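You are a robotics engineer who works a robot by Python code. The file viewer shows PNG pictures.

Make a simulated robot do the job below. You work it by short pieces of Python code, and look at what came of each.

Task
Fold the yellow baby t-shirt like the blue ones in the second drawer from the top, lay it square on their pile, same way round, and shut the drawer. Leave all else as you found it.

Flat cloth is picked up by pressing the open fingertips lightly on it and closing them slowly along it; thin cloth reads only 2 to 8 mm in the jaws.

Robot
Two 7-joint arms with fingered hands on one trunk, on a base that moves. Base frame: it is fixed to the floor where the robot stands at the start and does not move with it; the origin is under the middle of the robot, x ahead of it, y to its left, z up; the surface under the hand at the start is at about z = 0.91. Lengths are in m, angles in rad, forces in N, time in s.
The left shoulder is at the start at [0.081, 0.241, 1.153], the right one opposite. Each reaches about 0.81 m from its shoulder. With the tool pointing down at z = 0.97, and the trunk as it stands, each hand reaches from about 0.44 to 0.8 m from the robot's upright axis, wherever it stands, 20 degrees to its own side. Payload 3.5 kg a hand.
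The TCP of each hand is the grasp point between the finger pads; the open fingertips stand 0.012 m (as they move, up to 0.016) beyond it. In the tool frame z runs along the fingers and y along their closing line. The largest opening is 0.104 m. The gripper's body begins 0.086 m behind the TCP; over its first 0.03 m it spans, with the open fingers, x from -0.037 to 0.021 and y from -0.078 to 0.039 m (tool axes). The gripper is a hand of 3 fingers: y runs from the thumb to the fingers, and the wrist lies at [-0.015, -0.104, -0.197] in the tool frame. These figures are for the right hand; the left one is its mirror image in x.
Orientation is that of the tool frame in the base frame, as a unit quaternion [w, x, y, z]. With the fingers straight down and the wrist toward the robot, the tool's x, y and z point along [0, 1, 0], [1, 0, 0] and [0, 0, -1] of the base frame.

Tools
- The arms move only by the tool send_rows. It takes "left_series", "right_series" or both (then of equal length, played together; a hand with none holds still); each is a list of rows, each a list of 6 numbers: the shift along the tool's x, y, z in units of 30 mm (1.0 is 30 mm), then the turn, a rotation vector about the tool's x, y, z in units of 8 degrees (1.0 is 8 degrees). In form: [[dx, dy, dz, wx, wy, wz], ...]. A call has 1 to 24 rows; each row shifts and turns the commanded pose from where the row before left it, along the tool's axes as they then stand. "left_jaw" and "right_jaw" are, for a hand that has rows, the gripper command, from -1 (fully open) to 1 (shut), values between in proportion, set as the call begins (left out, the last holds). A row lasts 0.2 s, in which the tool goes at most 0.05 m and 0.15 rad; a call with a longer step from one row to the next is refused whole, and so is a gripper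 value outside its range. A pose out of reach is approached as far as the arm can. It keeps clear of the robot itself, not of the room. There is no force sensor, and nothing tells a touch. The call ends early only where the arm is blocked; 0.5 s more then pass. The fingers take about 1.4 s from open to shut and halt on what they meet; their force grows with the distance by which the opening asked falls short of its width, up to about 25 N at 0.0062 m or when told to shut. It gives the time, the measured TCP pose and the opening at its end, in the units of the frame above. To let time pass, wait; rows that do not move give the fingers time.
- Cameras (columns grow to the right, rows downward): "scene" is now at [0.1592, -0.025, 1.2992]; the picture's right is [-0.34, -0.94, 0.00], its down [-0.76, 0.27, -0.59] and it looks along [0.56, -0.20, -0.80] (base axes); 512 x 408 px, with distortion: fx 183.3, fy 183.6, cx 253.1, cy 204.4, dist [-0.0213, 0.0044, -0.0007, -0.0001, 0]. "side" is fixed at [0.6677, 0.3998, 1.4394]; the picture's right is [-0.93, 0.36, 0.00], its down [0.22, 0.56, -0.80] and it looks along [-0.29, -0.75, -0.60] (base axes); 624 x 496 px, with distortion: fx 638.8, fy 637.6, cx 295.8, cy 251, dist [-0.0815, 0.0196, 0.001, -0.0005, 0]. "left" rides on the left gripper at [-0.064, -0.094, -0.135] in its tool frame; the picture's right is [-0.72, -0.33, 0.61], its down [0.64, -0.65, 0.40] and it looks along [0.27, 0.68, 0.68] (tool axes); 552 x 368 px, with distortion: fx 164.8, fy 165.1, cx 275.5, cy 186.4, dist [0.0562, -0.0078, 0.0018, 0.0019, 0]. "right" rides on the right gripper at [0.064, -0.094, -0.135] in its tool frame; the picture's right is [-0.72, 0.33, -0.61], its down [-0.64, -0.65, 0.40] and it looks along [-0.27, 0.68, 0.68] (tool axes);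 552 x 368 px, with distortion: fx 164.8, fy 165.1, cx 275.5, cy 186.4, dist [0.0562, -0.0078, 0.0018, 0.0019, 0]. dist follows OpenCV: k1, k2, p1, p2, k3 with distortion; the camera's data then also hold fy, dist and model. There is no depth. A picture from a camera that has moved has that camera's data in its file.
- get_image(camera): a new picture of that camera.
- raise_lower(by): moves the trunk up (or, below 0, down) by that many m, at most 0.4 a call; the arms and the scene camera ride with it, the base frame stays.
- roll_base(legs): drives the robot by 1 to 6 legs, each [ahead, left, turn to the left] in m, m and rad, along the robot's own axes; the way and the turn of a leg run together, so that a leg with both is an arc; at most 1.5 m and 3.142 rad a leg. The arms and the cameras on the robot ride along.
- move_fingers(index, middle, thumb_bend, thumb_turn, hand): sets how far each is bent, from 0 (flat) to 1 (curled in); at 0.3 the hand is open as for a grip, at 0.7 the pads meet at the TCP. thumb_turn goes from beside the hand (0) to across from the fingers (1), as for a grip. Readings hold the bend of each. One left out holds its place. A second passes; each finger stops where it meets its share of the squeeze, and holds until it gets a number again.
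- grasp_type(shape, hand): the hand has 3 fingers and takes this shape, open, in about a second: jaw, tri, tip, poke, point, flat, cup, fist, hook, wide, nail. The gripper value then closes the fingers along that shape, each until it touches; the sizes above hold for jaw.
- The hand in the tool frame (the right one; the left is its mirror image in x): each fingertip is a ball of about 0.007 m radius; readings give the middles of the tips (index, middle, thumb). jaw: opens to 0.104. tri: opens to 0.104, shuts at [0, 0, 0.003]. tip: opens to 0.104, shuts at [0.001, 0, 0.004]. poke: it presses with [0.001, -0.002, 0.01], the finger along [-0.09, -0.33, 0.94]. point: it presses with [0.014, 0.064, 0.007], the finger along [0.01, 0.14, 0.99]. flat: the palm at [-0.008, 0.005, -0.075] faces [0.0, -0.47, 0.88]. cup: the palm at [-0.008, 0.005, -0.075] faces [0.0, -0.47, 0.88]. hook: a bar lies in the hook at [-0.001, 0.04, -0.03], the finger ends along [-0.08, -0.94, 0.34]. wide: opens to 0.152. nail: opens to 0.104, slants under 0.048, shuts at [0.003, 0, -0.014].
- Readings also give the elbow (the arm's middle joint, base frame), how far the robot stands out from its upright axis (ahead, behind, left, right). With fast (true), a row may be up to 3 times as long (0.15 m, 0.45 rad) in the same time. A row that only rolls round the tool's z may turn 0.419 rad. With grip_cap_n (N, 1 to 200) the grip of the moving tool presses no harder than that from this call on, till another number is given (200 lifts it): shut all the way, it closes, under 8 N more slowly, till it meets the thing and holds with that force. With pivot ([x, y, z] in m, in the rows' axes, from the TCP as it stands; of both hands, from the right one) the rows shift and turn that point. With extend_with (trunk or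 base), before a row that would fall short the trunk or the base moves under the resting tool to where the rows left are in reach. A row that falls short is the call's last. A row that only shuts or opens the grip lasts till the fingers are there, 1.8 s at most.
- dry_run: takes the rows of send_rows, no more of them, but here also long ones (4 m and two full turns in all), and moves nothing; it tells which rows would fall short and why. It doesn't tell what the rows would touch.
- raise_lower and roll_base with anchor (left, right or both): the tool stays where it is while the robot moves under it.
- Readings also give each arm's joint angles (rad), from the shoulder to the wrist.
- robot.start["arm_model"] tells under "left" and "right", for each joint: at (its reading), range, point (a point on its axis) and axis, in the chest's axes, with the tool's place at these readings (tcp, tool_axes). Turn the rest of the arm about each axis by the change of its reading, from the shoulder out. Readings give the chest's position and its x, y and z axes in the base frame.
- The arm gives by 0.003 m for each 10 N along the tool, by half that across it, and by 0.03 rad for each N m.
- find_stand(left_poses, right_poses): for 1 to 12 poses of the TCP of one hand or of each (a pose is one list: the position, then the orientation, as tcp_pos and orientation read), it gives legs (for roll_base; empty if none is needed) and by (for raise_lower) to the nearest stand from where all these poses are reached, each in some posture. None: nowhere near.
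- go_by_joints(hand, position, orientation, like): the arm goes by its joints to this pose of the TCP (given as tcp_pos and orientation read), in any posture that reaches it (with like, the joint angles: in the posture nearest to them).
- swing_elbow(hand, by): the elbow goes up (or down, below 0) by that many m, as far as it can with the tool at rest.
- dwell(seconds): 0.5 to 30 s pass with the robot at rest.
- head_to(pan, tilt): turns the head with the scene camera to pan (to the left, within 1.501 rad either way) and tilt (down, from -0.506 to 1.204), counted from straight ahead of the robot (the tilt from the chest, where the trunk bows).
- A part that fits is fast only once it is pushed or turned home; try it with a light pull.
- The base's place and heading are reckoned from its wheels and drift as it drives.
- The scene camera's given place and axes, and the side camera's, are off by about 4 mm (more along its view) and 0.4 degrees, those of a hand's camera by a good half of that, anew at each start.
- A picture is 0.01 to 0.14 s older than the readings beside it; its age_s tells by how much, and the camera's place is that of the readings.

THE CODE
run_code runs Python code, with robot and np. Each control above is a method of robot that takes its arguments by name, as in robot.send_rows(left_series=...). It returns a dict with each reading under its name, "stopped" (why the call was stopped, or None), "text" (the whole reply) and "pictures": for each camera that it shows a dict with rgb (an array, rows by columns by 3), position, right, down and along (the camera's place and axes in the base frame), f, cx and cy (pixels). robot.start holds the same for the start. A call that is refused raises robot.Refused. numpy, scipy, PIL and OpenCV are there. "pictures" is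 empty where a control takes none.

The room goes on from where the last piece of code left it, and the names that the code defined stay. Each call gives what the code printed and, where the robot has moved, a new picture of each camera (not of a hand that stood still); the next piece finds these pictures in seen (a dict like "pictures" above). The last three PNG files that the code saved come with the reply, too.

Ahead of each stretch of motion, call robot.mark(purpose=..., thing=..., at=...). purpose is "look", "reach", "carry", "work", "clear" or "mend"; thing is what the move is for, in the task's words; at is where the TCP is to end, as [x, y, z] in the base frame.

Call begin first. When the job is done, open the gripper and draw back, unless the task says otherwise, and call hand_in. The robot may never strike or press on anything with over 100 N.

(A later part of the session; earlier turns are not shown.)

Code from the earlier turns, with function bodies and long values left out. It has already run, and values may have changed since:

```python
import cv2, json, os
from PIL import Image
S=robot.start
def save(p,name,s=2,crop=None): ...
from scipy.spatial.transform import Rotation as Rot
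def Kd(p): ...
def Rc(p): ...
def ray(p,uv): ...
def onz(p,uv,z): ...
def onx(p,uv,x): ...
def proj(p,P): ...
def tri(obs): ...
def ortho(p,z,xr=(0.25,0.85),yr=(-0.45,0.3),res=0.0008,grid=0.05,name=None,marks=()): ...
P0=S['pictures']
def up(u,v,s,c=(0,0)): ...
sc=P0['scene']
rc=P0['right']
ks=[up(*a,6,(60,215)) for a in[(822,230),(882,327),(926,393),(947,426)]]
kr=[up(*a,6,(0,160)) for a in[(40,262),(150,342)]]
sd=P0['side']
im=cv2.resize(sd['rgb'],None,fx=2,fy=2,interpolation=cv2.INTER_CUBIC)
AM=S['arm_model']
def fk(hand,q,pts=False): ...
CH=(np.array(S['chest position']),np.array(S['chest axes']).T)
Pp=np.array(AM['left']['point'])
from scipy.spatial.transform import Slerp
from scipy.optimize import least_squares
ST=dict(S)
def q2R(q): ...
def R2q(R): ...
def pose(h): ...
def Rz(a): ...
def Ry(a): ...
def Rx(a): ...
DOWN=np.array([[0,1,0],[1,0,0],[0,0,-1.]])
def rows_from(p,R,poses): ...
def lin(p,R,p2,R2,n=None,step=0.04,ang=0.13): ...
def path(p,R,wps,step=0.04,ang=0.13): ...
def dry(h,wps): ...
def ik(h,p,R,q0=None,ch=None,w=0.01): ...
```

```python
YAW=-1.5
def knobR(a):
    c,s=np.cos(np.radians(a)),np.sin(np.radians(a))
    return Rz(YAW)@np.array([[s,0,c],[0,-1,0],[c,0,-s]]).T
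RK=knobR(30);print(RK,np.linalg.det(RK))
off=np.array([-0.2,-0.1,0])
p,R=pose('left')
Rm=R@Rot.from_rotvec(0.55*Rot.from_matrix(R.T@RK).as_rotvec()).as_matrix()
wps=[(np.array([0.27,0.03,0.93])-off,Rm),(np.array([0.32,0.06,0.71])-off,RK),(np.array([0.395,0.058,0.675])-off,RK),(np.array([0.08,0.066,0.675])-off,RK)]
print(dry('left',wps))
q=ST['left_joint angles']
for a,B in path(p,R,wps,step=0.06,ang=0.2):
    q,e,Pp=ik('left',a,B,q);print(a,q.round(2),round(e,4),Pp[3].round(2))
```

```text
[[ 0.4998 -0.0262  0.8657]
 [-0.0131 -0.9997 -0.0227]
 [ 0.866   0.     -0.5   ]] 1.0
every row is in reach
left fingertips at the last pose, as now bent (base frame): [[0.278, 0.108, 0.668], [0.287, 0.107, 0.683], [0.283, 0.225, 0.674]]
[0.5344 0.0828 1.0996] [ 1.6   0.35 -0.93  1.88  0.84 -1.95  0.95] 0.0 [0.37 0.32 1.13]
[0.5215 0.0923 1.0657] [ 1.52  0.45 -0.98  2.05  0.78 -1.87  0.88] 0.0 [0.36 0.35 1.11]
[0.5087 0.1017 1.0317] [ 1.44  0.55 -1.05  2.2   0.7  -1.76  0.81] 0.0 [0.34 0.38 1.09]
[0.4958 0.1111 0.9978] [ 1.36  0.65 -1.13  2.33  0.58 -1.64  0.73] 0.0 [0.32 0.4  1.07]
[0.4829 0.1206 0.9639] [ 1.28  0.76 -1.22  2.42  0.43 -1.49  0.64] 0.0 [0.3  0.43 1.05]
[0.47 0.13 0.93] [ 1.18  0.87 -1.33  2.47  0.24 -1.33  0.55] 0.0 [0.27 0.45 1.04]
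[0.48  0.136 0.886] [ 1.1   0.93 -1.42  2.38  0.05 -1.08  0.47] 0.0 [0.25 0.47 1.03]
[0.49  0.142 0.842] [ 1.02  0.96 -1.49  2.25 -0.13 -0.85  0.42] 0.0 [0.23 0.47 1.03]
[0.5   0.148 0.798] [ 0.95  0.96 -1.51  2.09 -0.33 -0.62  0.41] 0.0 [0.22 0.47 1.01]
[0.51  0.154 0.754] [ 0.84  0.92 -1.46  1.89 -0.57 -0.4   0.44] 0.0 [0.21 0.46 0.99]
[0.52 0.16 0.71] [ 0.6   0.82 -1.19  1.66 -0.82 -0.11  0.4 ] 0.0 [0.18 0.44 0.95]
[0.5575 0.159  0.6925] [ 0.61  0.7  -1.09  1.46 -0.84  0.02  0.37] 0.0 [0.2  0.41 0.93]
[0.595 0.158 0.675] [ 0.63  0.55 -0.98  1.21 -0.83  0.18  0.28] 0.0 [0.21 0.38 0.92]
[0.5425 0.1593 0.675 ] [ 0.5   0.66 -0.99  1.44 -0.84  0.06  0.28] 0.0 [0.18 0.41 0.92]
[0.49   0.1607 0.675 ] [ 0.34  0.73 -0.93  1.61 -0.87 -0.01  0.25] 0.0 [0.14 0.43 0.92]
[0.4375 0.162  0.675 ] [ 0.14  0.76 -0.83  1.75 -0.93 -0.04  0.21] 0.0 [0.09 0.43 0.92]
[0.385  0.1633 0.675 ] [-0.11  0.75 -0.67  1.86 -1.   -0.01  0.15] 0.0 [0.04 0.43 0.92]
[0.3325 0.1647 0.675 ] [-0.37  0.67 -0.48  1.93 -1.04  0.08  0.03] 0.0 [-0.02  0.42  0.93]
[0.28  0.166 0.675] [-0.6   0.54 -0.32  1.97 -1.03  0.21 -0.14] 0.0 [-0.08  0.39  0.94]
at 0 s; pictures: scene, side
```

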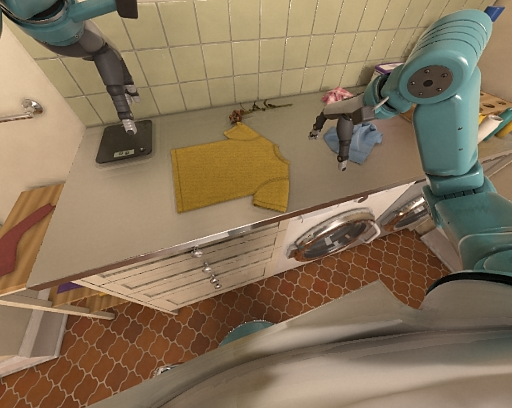

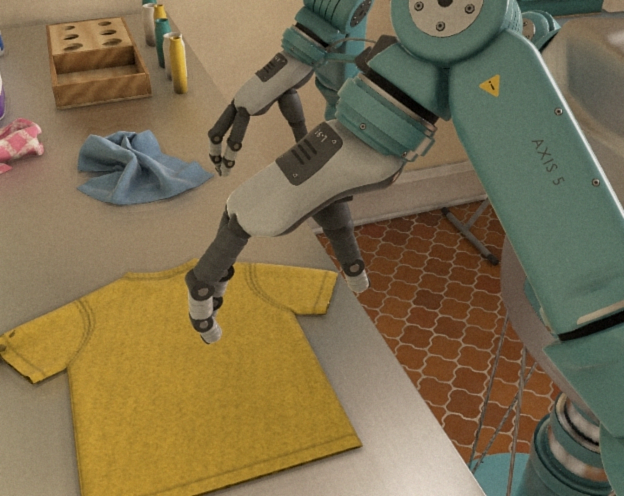

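```python
def upd(r,show=True):
    for k,v in r.items():
        if k not in('pictures',): ST[k]=v
    if r.get('stopped'): print('STOPPED',r['stopped'])
    if show:
        for h in('left','right'): print(h,ST[h+'_tcp_pos'],ST[h+'_orientation'],'open',ST[h+'_opening'],'q',ST[h+'_joint angles'])
        print('base',ST['robot x, y, heading'],'chest',ST['chest position'],'t',ST['t'])
    return r
robot.mark(purpose='reach',thing='knob of the second drawer from the top',at=[0.395,0.058,0.675])
r=upd(robot.roll_base(legs=[[-0.2,-0.1,0]]))
r=upd(robot.head_to(pan=0.0,tilt=0.85))
print(r['text'])
```

```text
left [0.3484, -0.0262, 1.1338] [0.0, 0.706, 0.708, 0.0] open 0.1037 q [1.689, 0.26, -0.878, 1.677, 0.876, -2.011, 1.011]
right [0.237, -0.4059, 1.0332] [0.0, 0.706, 0.708, 0.0] open 0.1035 q [0.848, 0.89, -0.098, 2.367, 1.025, -2.004, 0.719]
base [-0.1963, -0.0997, -0.002] chest [-0.1372, -0.1011, 1.1561] t 2.0
left [0.3482, -0.0264, 1.1335] [0.0, 0.706, 0.708, 0.0] open 0.1037 q [1.689, 0.26, -0.878, 1.677, 0.876, -2.011, 1.011]
right [0.2369, -0.406, 1.0329] [0.0, 0.706, 0.708, 0.0] open 0.1035 q [0.848, 0.89, -0.098, 2.367, 1.025, -2.004, 0.719]
base [-0.1967, -0.0999, -0.002] chest [-0.1373, -0.1012, 1.156] t 3.2
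t: 3.2
left_tcp_pos: [0.3482, -0.0264, 1.1335]
left_orientation: [0.0, 0.706, 0.708, 0.0]
left_opening: 0.1037
left_shape: jaw
left_bend: [0.3, 0.3, 0.3, 0.97]
left_fingertips: [[-0.0065, 0.0583, 0.0032], [0.0106, 0.0587, 0.0031], [-0.0006, -0.0579, 0.0021]]
left_joint angles: [1.689, 0.26, -0.878, 1.677, 0.876, -2.011, 1.011]
left_elbow: [0.179, 0.197, 1.155]
right_tcp_pos: [0.2369, -0.406, 1.0329]
right_orientation: [0.0, 0.706, 0.708, 0.0]
right_opening: 0.1035
right_shape: jaw
right_bend: [0.3, 0.3, 0.3, 0.97]
right_fingertips: [[0.0061, 0.0584, 0.0029], [-0.0115, 0.0596, 0.0036], [0.0, -0.0584, 0.0016]]
right_joint angles: [0.848, 0.89, -0.098, 2.367, 1.025, -2.004, 0.719]
right_elbow: [0.026, -0.574, 1.021]
trunk travel left (down, up): [-0.25, 0.504]
robot x, y, heading: [-0.1967, -0.0999, -0.002]
stands out: [0.62, 0.24, 0.37, 0.55]
chest position: [-0.1373, -0.1012, 1.156]
chest axes: [[0.9853, 0.003, -0.1709], [-0.003, 1.0, 0.0], [0.1709, 0.0005, 0.9853]]
head pan, tilt: [0.0, 0.852]
at 3 s; pictures: scene, right, left, side
```

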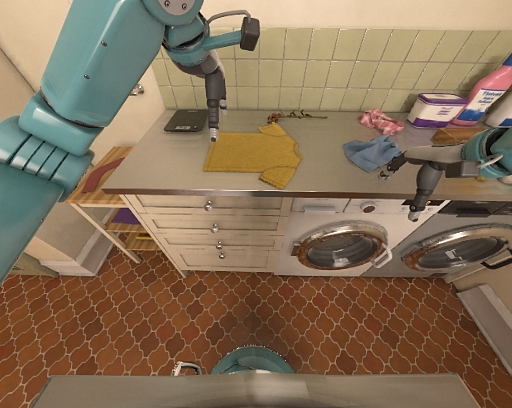

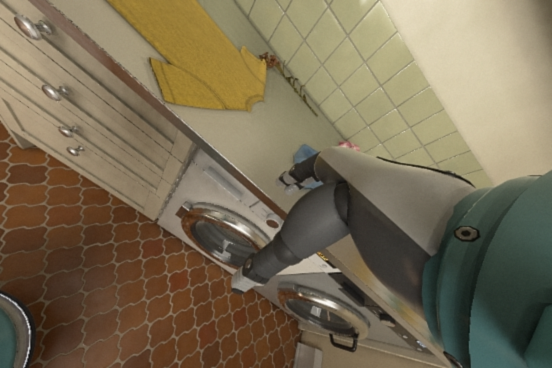

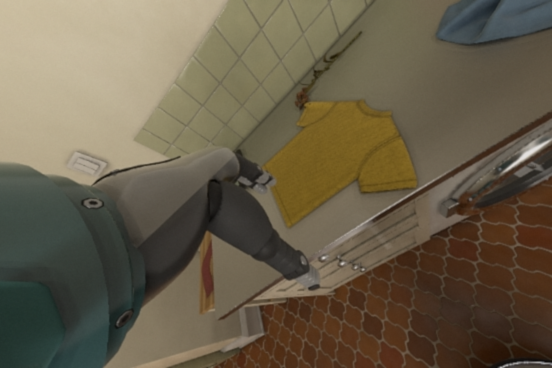

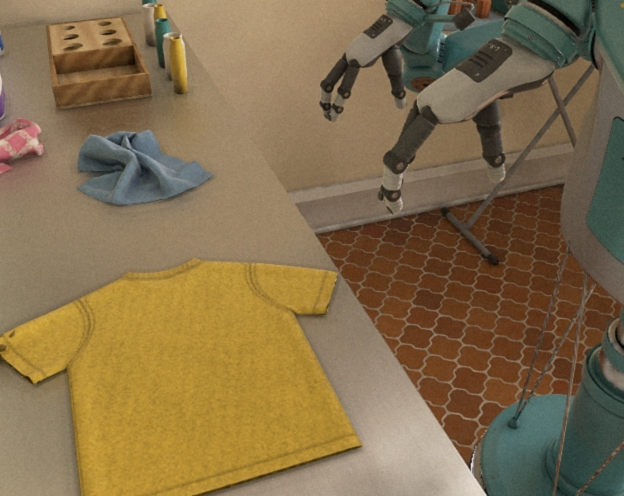

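```python
P1=dict(seen)
save(P1['scene'],'a.png',8,(130,180,300,280))
save(P1['right'],'b.png',7,(0,0,150,170))
```

```text
at 3 s; pictures: a.png, b.png
```

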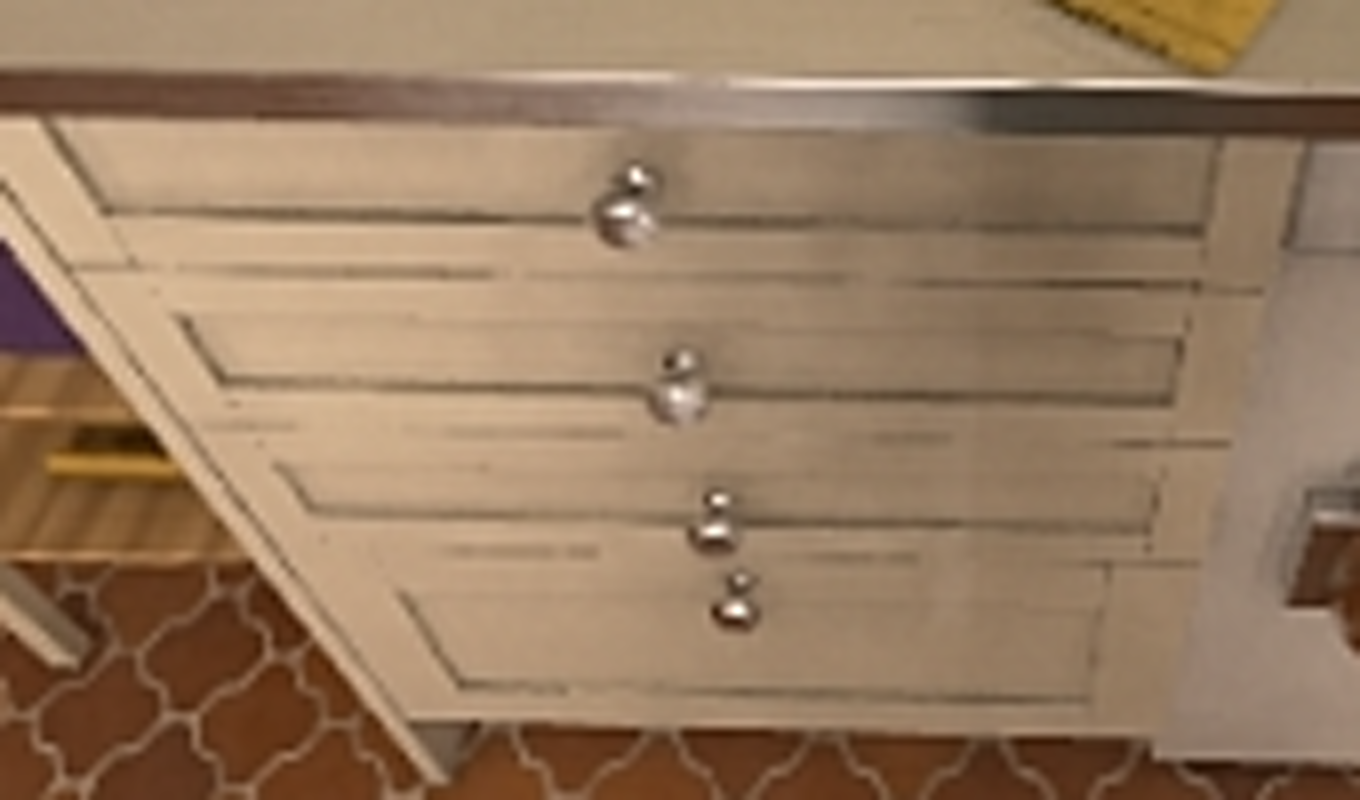

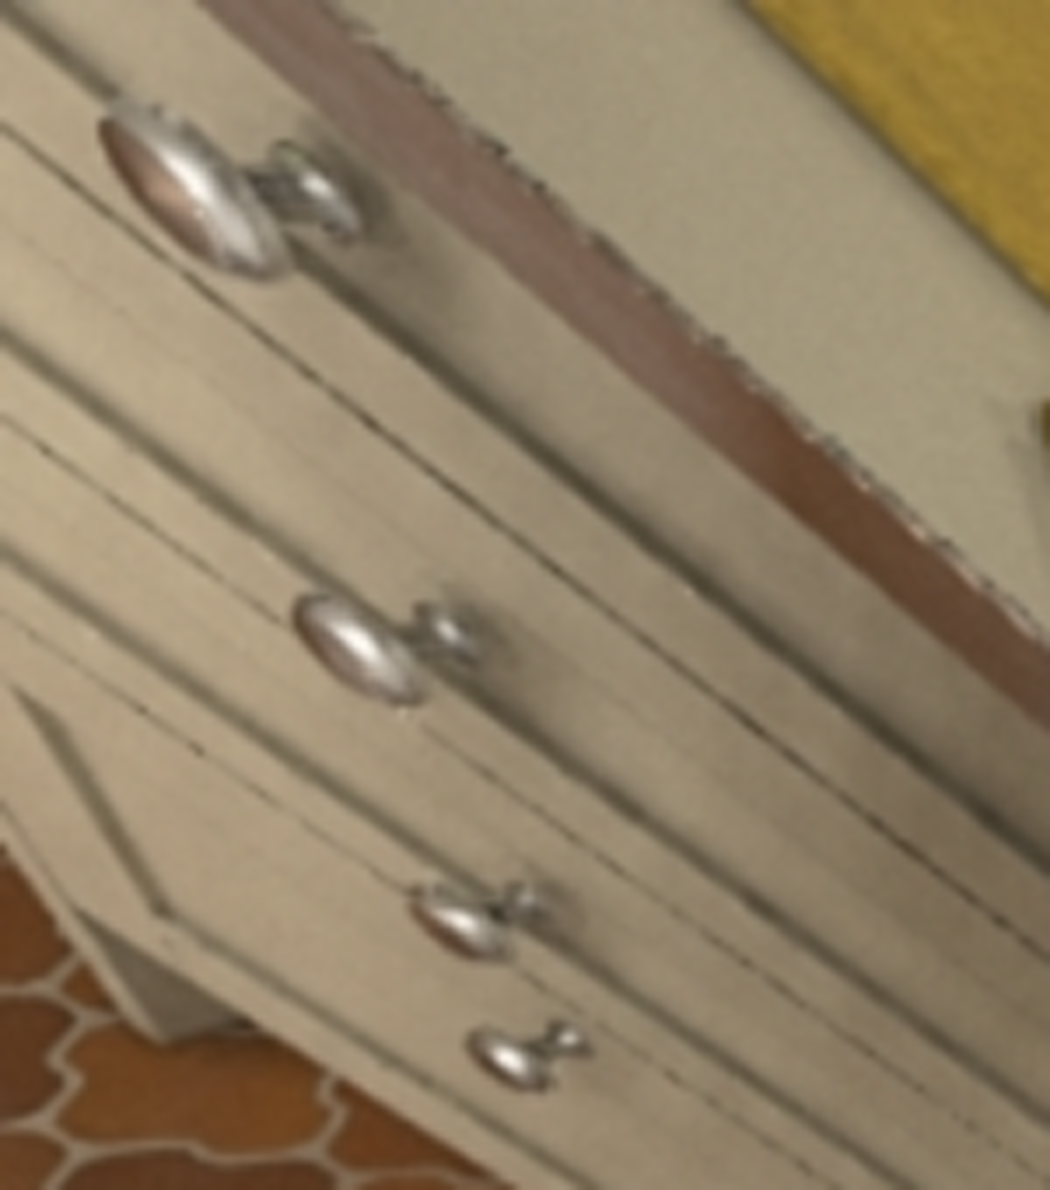

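```python
s1=lambda u,v:(P1['scene'],up(u,v,8,(130,180)));r1=lambda u,v:(P1['right'],up(u,v,7))
print('k1',tri([s1(625,218),r1(195,190)]),tri([s1(625,218),r1(195,190),(sc,ks[0])]))
print('k2',tri([s1(679,398),r1(360,650)]),tri([s1(679,398),r1(360,650),(sc,ks[1])]))
print('k2 foot',tri([s1(683,360),r1(450,632)]))
print('k3',tri([s1(714,534),r1(460,922)]))
print('k4',tri([s1(736,612),r1(510,1058)]))
for a in[(70,268),(1262,292),(205,426),(1230,443),(412,720),(1160,738)]:
    o,v=ray(*s1(*a)); n=np.array([1,-0.026,0]); t=(np.array([0.418,0.058,0])-o)@n/(v@n); print(o+t*v)
print(onx(*s1(650,398),0.39),onx(*s1(709,398),0.39))
```

```text
k1 (array([0.3937, 0.0624, 0.8069]), [0.0003, 0.0003]) (array([0.3929, 0.0602, 0.8089]), [0.0018, 0.0009, 0.0022])
k2 (array([0.3924, 0.0607, 0.6639]), [0.0006, 0.0006]) (array([0.3934, 0.0608, 0.6635]), [0.0003, 0.0014, 0.0014])
k2 foot (array([0.4177, 0.0625, 0.6617]), [0.0007, 0.0007])
k3 (array([0.3939, 0.0637, 0.5163]), [0.0003, 0.0003])
k4 (array([0.3942, 0.0643, 0.4121]), [0.0001, 0.0001])
[0.426  0.3638 0.7295]
[ 0.4104 -0.2348  0.7326]
[0.4257 0.3542 0.5832]
[ 0.4103 -0.2364  0.5933]
[0.426  0.3642 0.1462]
[ 0.4104 -0.2358  0.1557]
[0.39   0.0748 0.6685] [0.39   0.0442 0.6687]
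at 3 s; pictures: none, as the robot has not moved
```

```python
from scipy.interpolate import CubicSpline
def smooth(p,R,wps,n):
    # flowing path through waypoints, n rows, eased
    Ps=[np.array(p,float)]+[np.array(w[0],float) for w in wps];Rs=[R]+[w[1] for w in wps]
    d=[0]
    for i in range(1,len(Ps)):
        d.append(d[-1]+max(np.linalg.norm(Ps[i]-Ps[i-1])/0.05,Rot.from_matrix(Rs[i-1].T@Rs[i]).magnitude()/0.15,1e-3))
    d=np.array(d);cs=CubicSpline(d,np.array(Ps),bc_type='natural');sl=Slerp(d,Rot.from_matrix(np.array(Rs)))
    if n is None: n=int(np.ceil(d[-1]*1.2))+1
    w=np.ones(n);w[0]=0.6;w[-1]=0.5;t=np.clip(np.cumsum(w)/w.sum()*d[-1],0,d[-1])
    return [(cs(a),sl(a).as_matrix()) for a in t]
CMD={}
def send(L=None,Rr=None,lj=None,rj=None,show=True,use_cmd=False,**kw):
    ser={}
    n=max(len(L or []),len(Rr or []))
    for h,ps in(('left',L),('right',Rr)):
        if ps:
            ps=list(ps)+[ps[-1]]*(n-len(ps))
            p,R=CMD[h] if (use_cmd and h in CMD) else pose(h)
            ser[h]=rows_from(p,R,ps);CMD[h]=(np.array(ps[-1][0],float),ps[-1][1])
    for h in ser:
        a=np.array(ser[h]);assert np.linalg.norm(a[:,:3],axis=1).max()*0.03<=0.05 or kw.get('fast'),(h,'step',np.linalg.norm(a[:,:3],axis=1).max()*0.03)
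        assert np.radians(np.linalg.norm(a[:,3:],axis=1).max()*8)<=0.15 or kw.get('fast'),(h,'turn')
    nch=int(np.ceil(n/24));cut=np.linspace(0,n,nch+1).astype(int)
    for i,j in zip(cut[:-1],cut[1:]):
        args={h+'_series':s[i:j] for h,s in ser.items()}
        if lj is not None: args['left_jaw']=lj
        if rj is not None: args['right_jaw']=rj
        r=robot.send_rows(**args,**kw);upd(r,show=False)
        if r.get('stopped'): break
    if show:
        for h in ser:
            p,R=pose(h);print(h,p,'err',p-CMD[h][0],'ang %.3f'%Rot.from_matrix(R.T@CMD[h][1]).magnitude(),'open',ST[h+'_opening'],'q',ST[h+'_joint angles'],'elb',ST[h+'_elbow'])
        print('t',ST['t'],'chest',ST['chest position'])
    return r
def jaw(w): return float(np.clip(1-2*w/0.104,-1,1))
p,R=pose('left')
Rm=R@Rot.from_rotvec(0.55*Rot.from_matrix(R.T@RK).as_rotvec()).as_matrix()
L=smooth(p,R,[([0.285,0.03,0.92],Rm),([0.335,0.0625,0.685],RK)],None);print(len(L))
r=send(L=L,lj=jaw(0.065));print(r['text'][:200])
```

```text
16
left [0.3349 0.0629 0.685 ] err [-0.0001  0.0004  0.    ] ang 0.005 open 0.0678 q [0.504, 0.714, -1.016, 1.511, -1.089, 0.028, 0.56] elb [-0.025, 0.319, 0.927]
t 7.1 chest [-0.1373, -0.1013, 1.1561]
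t: 7.1
left_tcp_pos: [0.3349, 0.0629, 0.685]
left_orientation: [0.007, 0.867, -0.011, 0.498]
left_opening: 0.0678
left_shape: jaw
left_bend: [0.45, 0.45, 0.44, 0.99]
left_fingertips: [[-0.007, 0.0395,
at 7 s; pictures: scene, left, side
```

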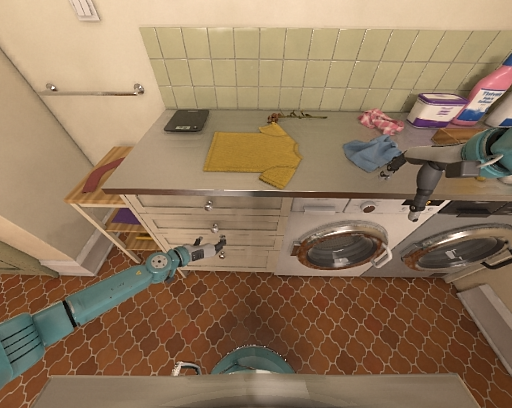

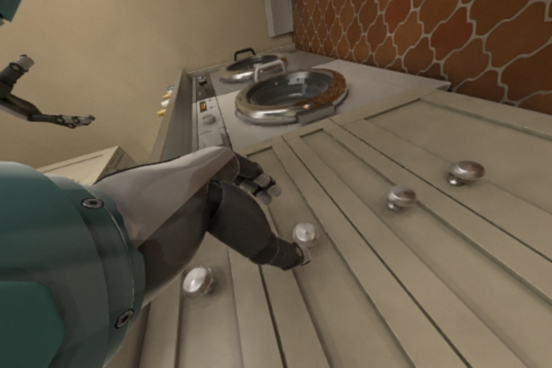

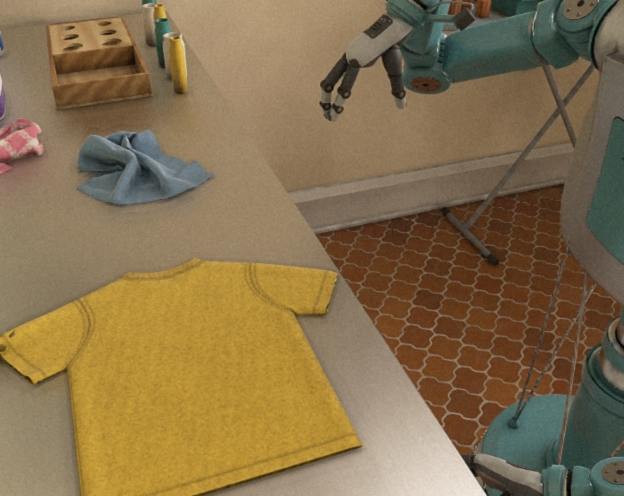

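```python
P2=dict(seen);lc=P2['left']
print(proj(lc,[[0.393,0.061,0.6635],[0.393,0.061,0.808],[0.394,0.0637,0.516]]))
print(tri([(lc,(304.3,234.3)),s1(679,398),r1(360,650)]),tri([(lc,(304.3,234.3)),r1(360,650)]))
print(tri([(lc,(198.5,280)),s1(625,218),r1(195,190)]))
print(tri([(lc,(402,196)),s1(714,534),r1(460,922)]))
print(ST['left_fingertips'])
save(lc,'a.png',6,(230,160,370,300))
```

```text
[[302.4223 236.4096]
 [192.7081 284.056 ]
 [402.3563 198.4219]]
(array([0.3929, 0.061 , 0.6615]), [0.002, 0.0015, 0.001]) (array([0.392 , 0.0609, 0.6612]), [0.0014, 0.0014])
(array([0.3946, 0.0616, 0.8044]), [0.0039, 0.0019, 0.0022])
(array([0.3927, 0.0627, 0.5167]), [0.0021, 0.0014, 0.0007])
[[-0.007, 0.0395, 0.0041], [0.0113, 0.0399, 0.004], [-0.0003, -0.0403, 0.0026]]
at 7 s; pictures: a.png
```

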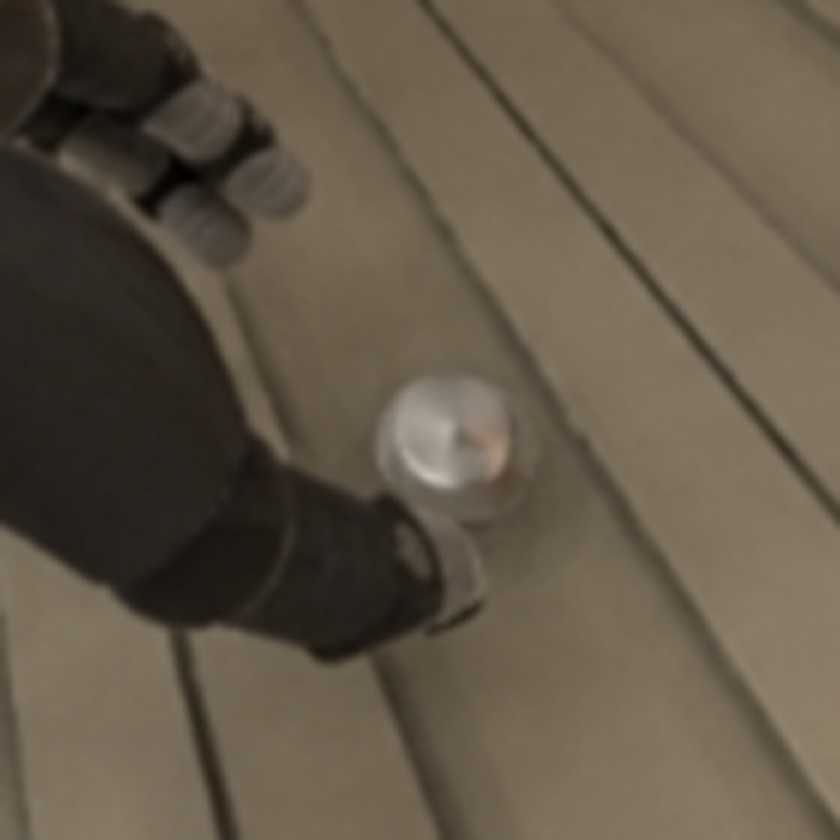

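```python
KG=np.array([0.397,0.061,0.658])
p,R=pose('left')
r=send(L=path(p,R,[([0.375,0.0615,0.664],RK,2),(KG,RK,2)]))
r=send(L=[(KG,RK)],lj=1.0,use_cmd=True)
print(ST['left_fingertips'],ST['left_bend'])
```

```text
left [0.3972 0.0603 0.6584] err [ 0.0002 -0.0007  0.0004] ang 0.007 open 0.0678 q [0.532, 0.438, -0.74, 1.112, -1.068, 0.316, 0.305] elb [0.0, 0.25, 0.897]
t 8.2 chest [-0.1372, -0.1013, 1.156]
left [0.3974 0.0598 0.6587] err [ 0.0004 -0.0012  0.0007] ang 0.007 open 0.0207 q [0.534, 0.438, -0.744, 1.114, -1.07, 0.312, 0.309] elb [0.001, 0.25, 0.897]
t 10.4 chest [-0.1372, -0.1014, 1.156]
[[-0.006, 0.0207, 0.0045], [0.0114, 0.0121, 0.0051], [0.0002, -0.0247, 0.0038]] [0.59, 0.65, 0.59, 1.0]
at 10 s; pictures: scene, left, side
```

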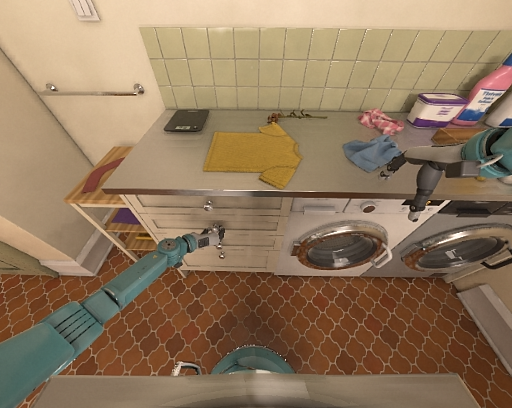

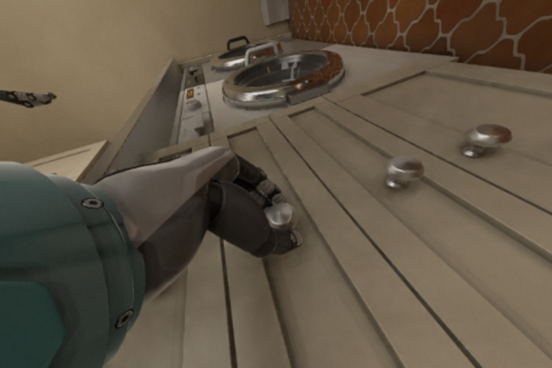

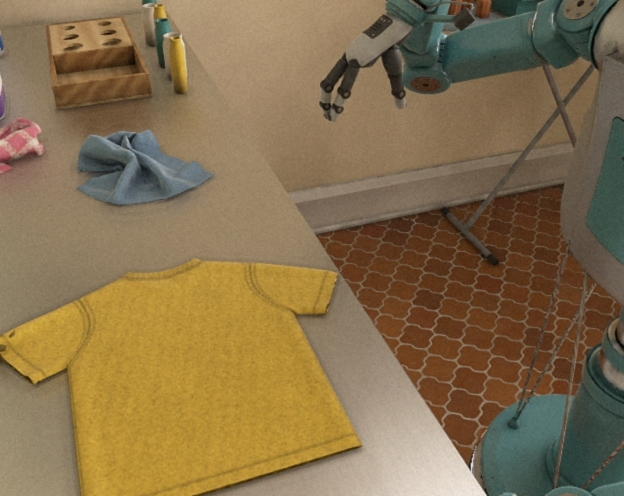

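```python
OUT=np.array([-1,0.026,0]);OUT/=np.linalg.norm(OUT)
def ease(n):
    t=np.arange(1,n+1)/n; return 0.35*t+0.65*(0.5-0.5*np.cos(np.pi*t))
robot.mark(purpose='work',thing='second drawer from the top',at=list(KG+OUT*0.26))
p,R=pose('left')
r=send(L=[(p+OUT*0.26*t,R) for t in ease(14)])
print(ST['left_fingertips'],ST['left_bend'])
```

```text
left [0.1388 0.0672 0.6592] err [0.0013 0.0006 0.0005] ang 0.004 open 0.0158 q [-0.375, 0.562, -0.396, 1.845, -1.136, 0.192, 0.056] elb [-0.232, 0.29, 0.916]
t 13.6 chest [-0.1371, -0.1012, 1.1562]
[[-0.006, 0.0207, 0.0045], [0.0113, 0.0103, 0.0048], [-0.0009, -0.0202, 0.0037]] [0.6, 0.67, 0.61, 1.0]
at 14 s; pictures: scene, left, side
```

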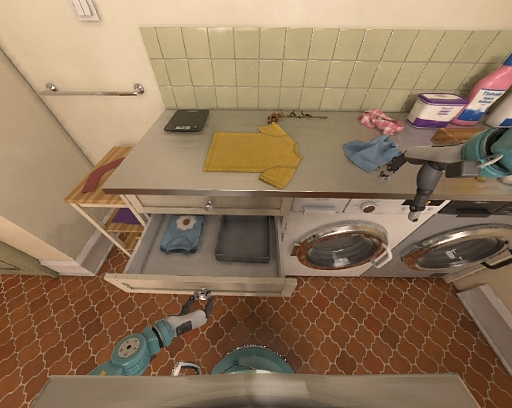

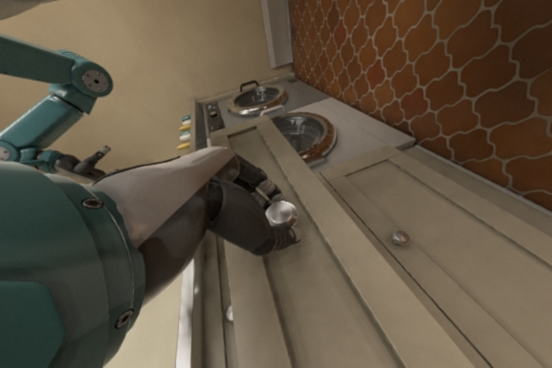

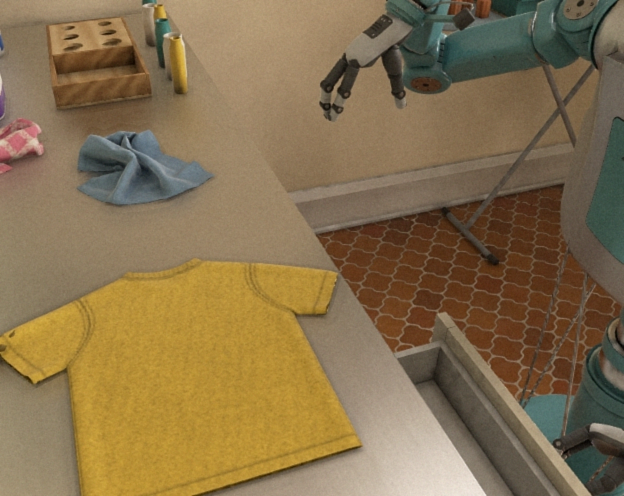

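```python
def avg(cam,n=6):
    ps=[robot.get_image(camera=cam)['pictures'][cam] for i in range(n)]
    p=dict(ps[-1]);p['rgb']=np.mean([a['rgb'].astype(float) for a in ps],0).round().astype(np.uint8);return p
P3=dict(seen);P3['scene']=avg('scene')
save(P3['scene'],'a.png',14,(140,200,225,270))
save(P3['scene'],'b.png',6,(95,185,310,310))
ortho(P3['scene'],0.63,xr=(0.15,0.6),yr=(-0.25,0.4),res=0.0006,name='c.png');
```

```text
at 14 s; pictures: a.png, b.png, c.png
```

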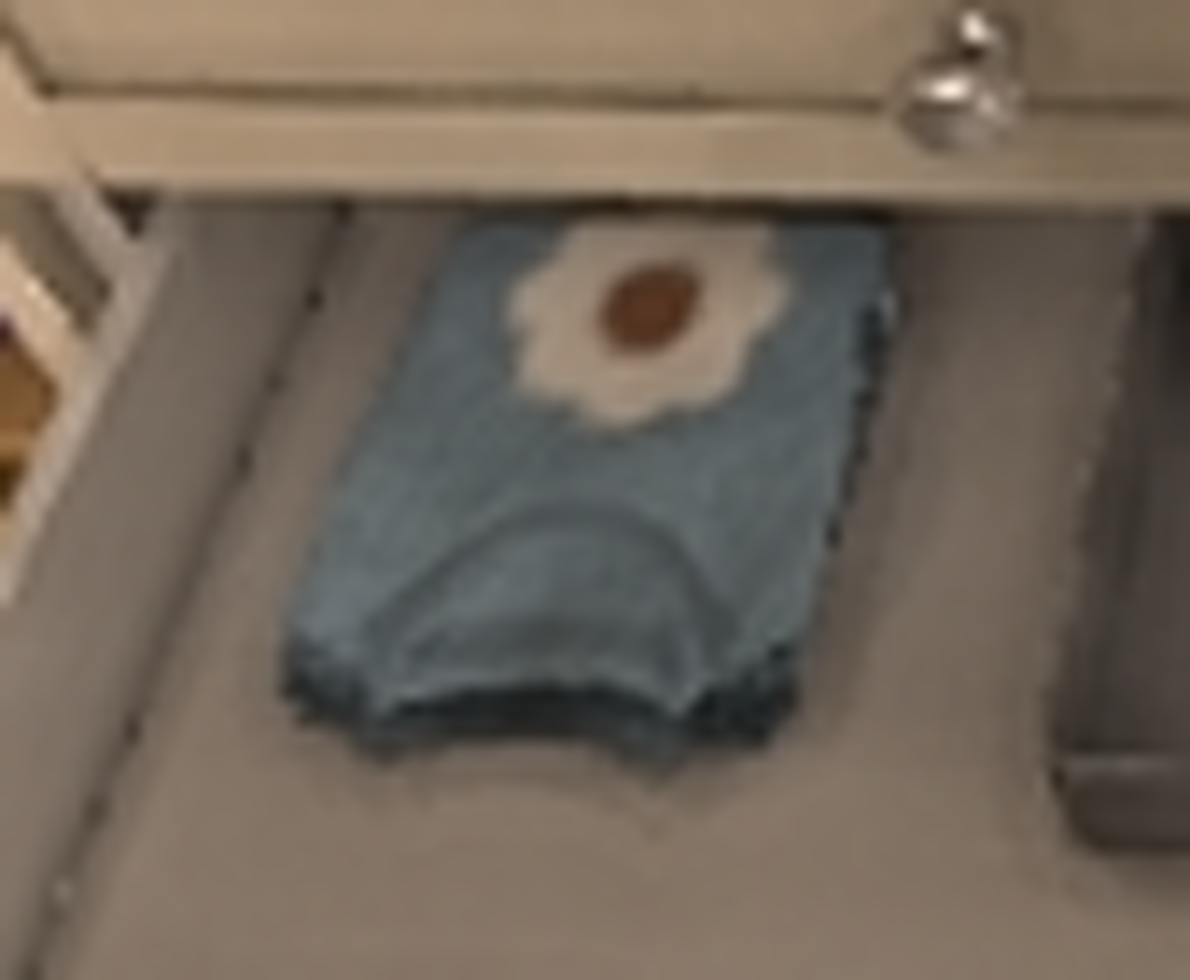

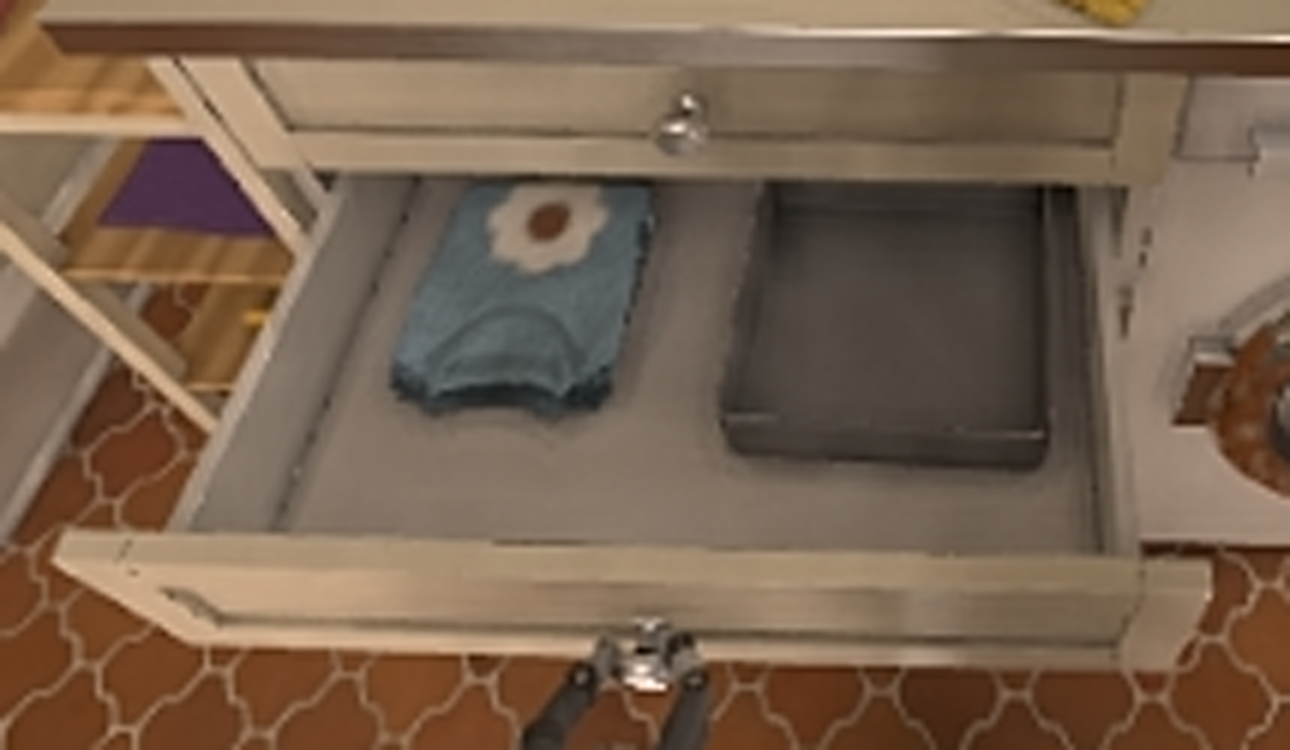

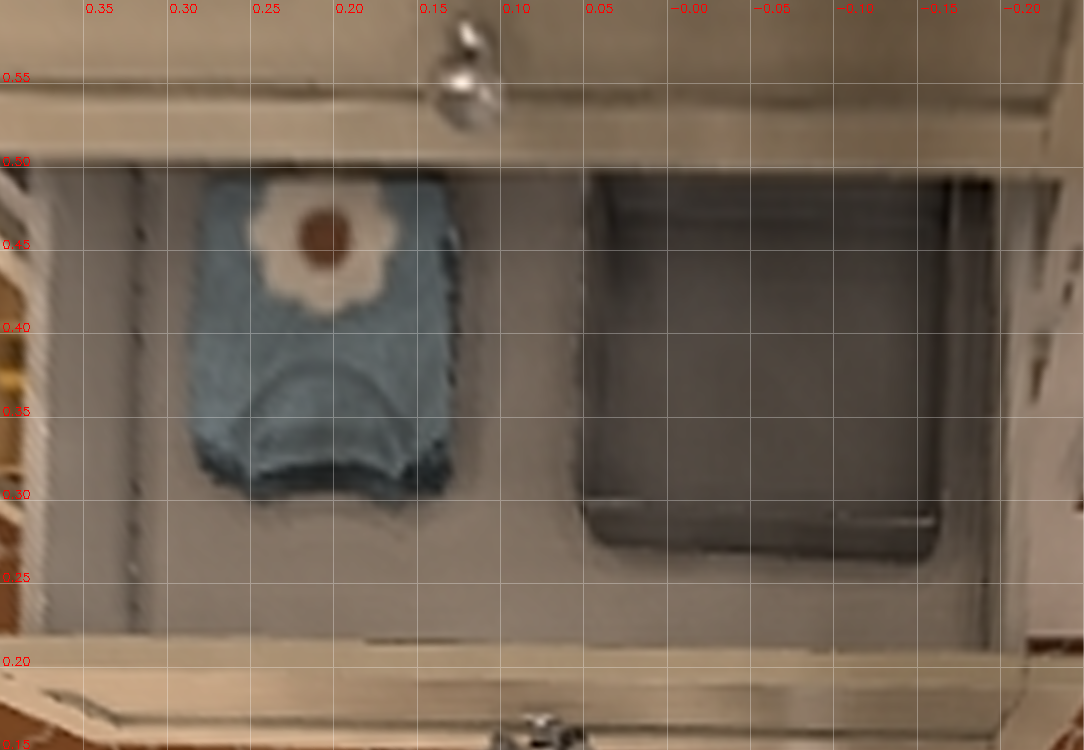

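```python
p,R=pose('left')
print(dry('left',[(p+OUT*0.05,R),(p+OUT*0.10,R),(p+OUT*0.13,R),(p+OUT*0.16,R)]))
P3['right']=avg('right',4);save(P3['right'],'a.png',2)
```

```text
every row is in reach
left fingertips at the last pose, as now bent (base frame): [[-0.023, 0.051, 0.653], [-0.013, 0.062, 0.668], [-0.02, 0.092, 0.658]]
at 14 s; pictures: scene, side, a.png
```

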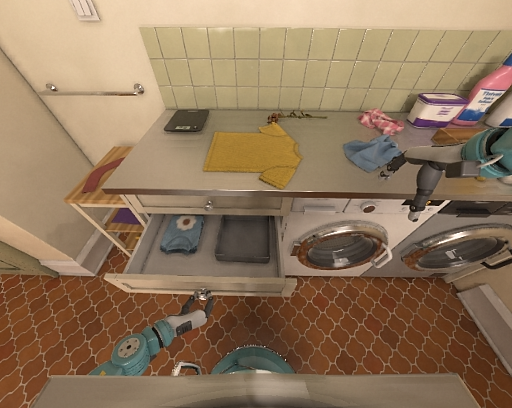

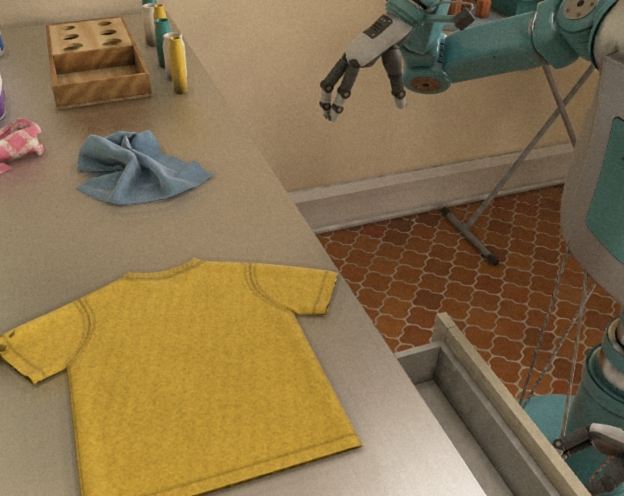

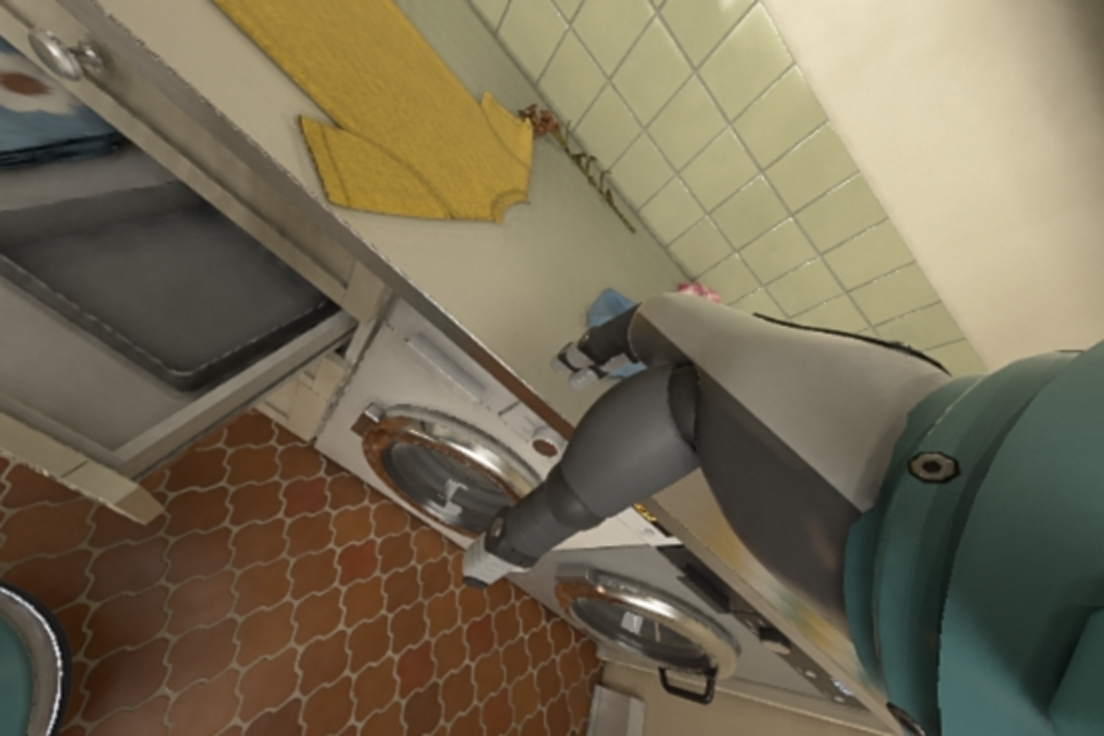

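```python
print(tri([(P3['scene'],up(650,308,14,(140,200))),(P3['right'],up(20,84,2))]))
robot.mark(purpose='work',thing='second drawer from the top',at=list(KG+OUT*0.36))
p,R=pose('left')
r=send(L=[(p+OUT*0.10*t,R) for t in ease(8)])
print(ST['left_fingertips'],ST['left_bend'])
P4={'scene':avg('scene'),'right':avg('right',4),'side':avg('side',3)}
save(P4['scene'],'a.png',14,(135,210,220,285))
ortho(P4['scene'],0.63,xr=(0.1,0.55),yr=(-0.25,0.4),res=0.0006,name='b.png');
save(P4['right'],'c.png',8,(0,0,120,120))
```

```text
(array([0.4354, 0.1919, 0.6589]), [0.0005, 0.0005])
left [0.0381 0.0696 0.6593] err [-0.0007 -0.0002  0.0001] ang 0.004 open 0.0156 q [-0.735, 0.353, -0.154, 1.901, -1.065, 0.431, -0.281] elb [-0.325, 0.239, 0.954]
t 15.6 chest [-0.1369, -0.1015, 1.1556]
[[-0.006, 0.0207, 0.0045], [0.0113, 0.0103, 0.0048], [-0.0009, -0.0202, 0.0037]] [0.59, 0.67, 0.61, 1.0]
at 16 s; pictures: scene, left, side, a.png, b.png, c.png
```

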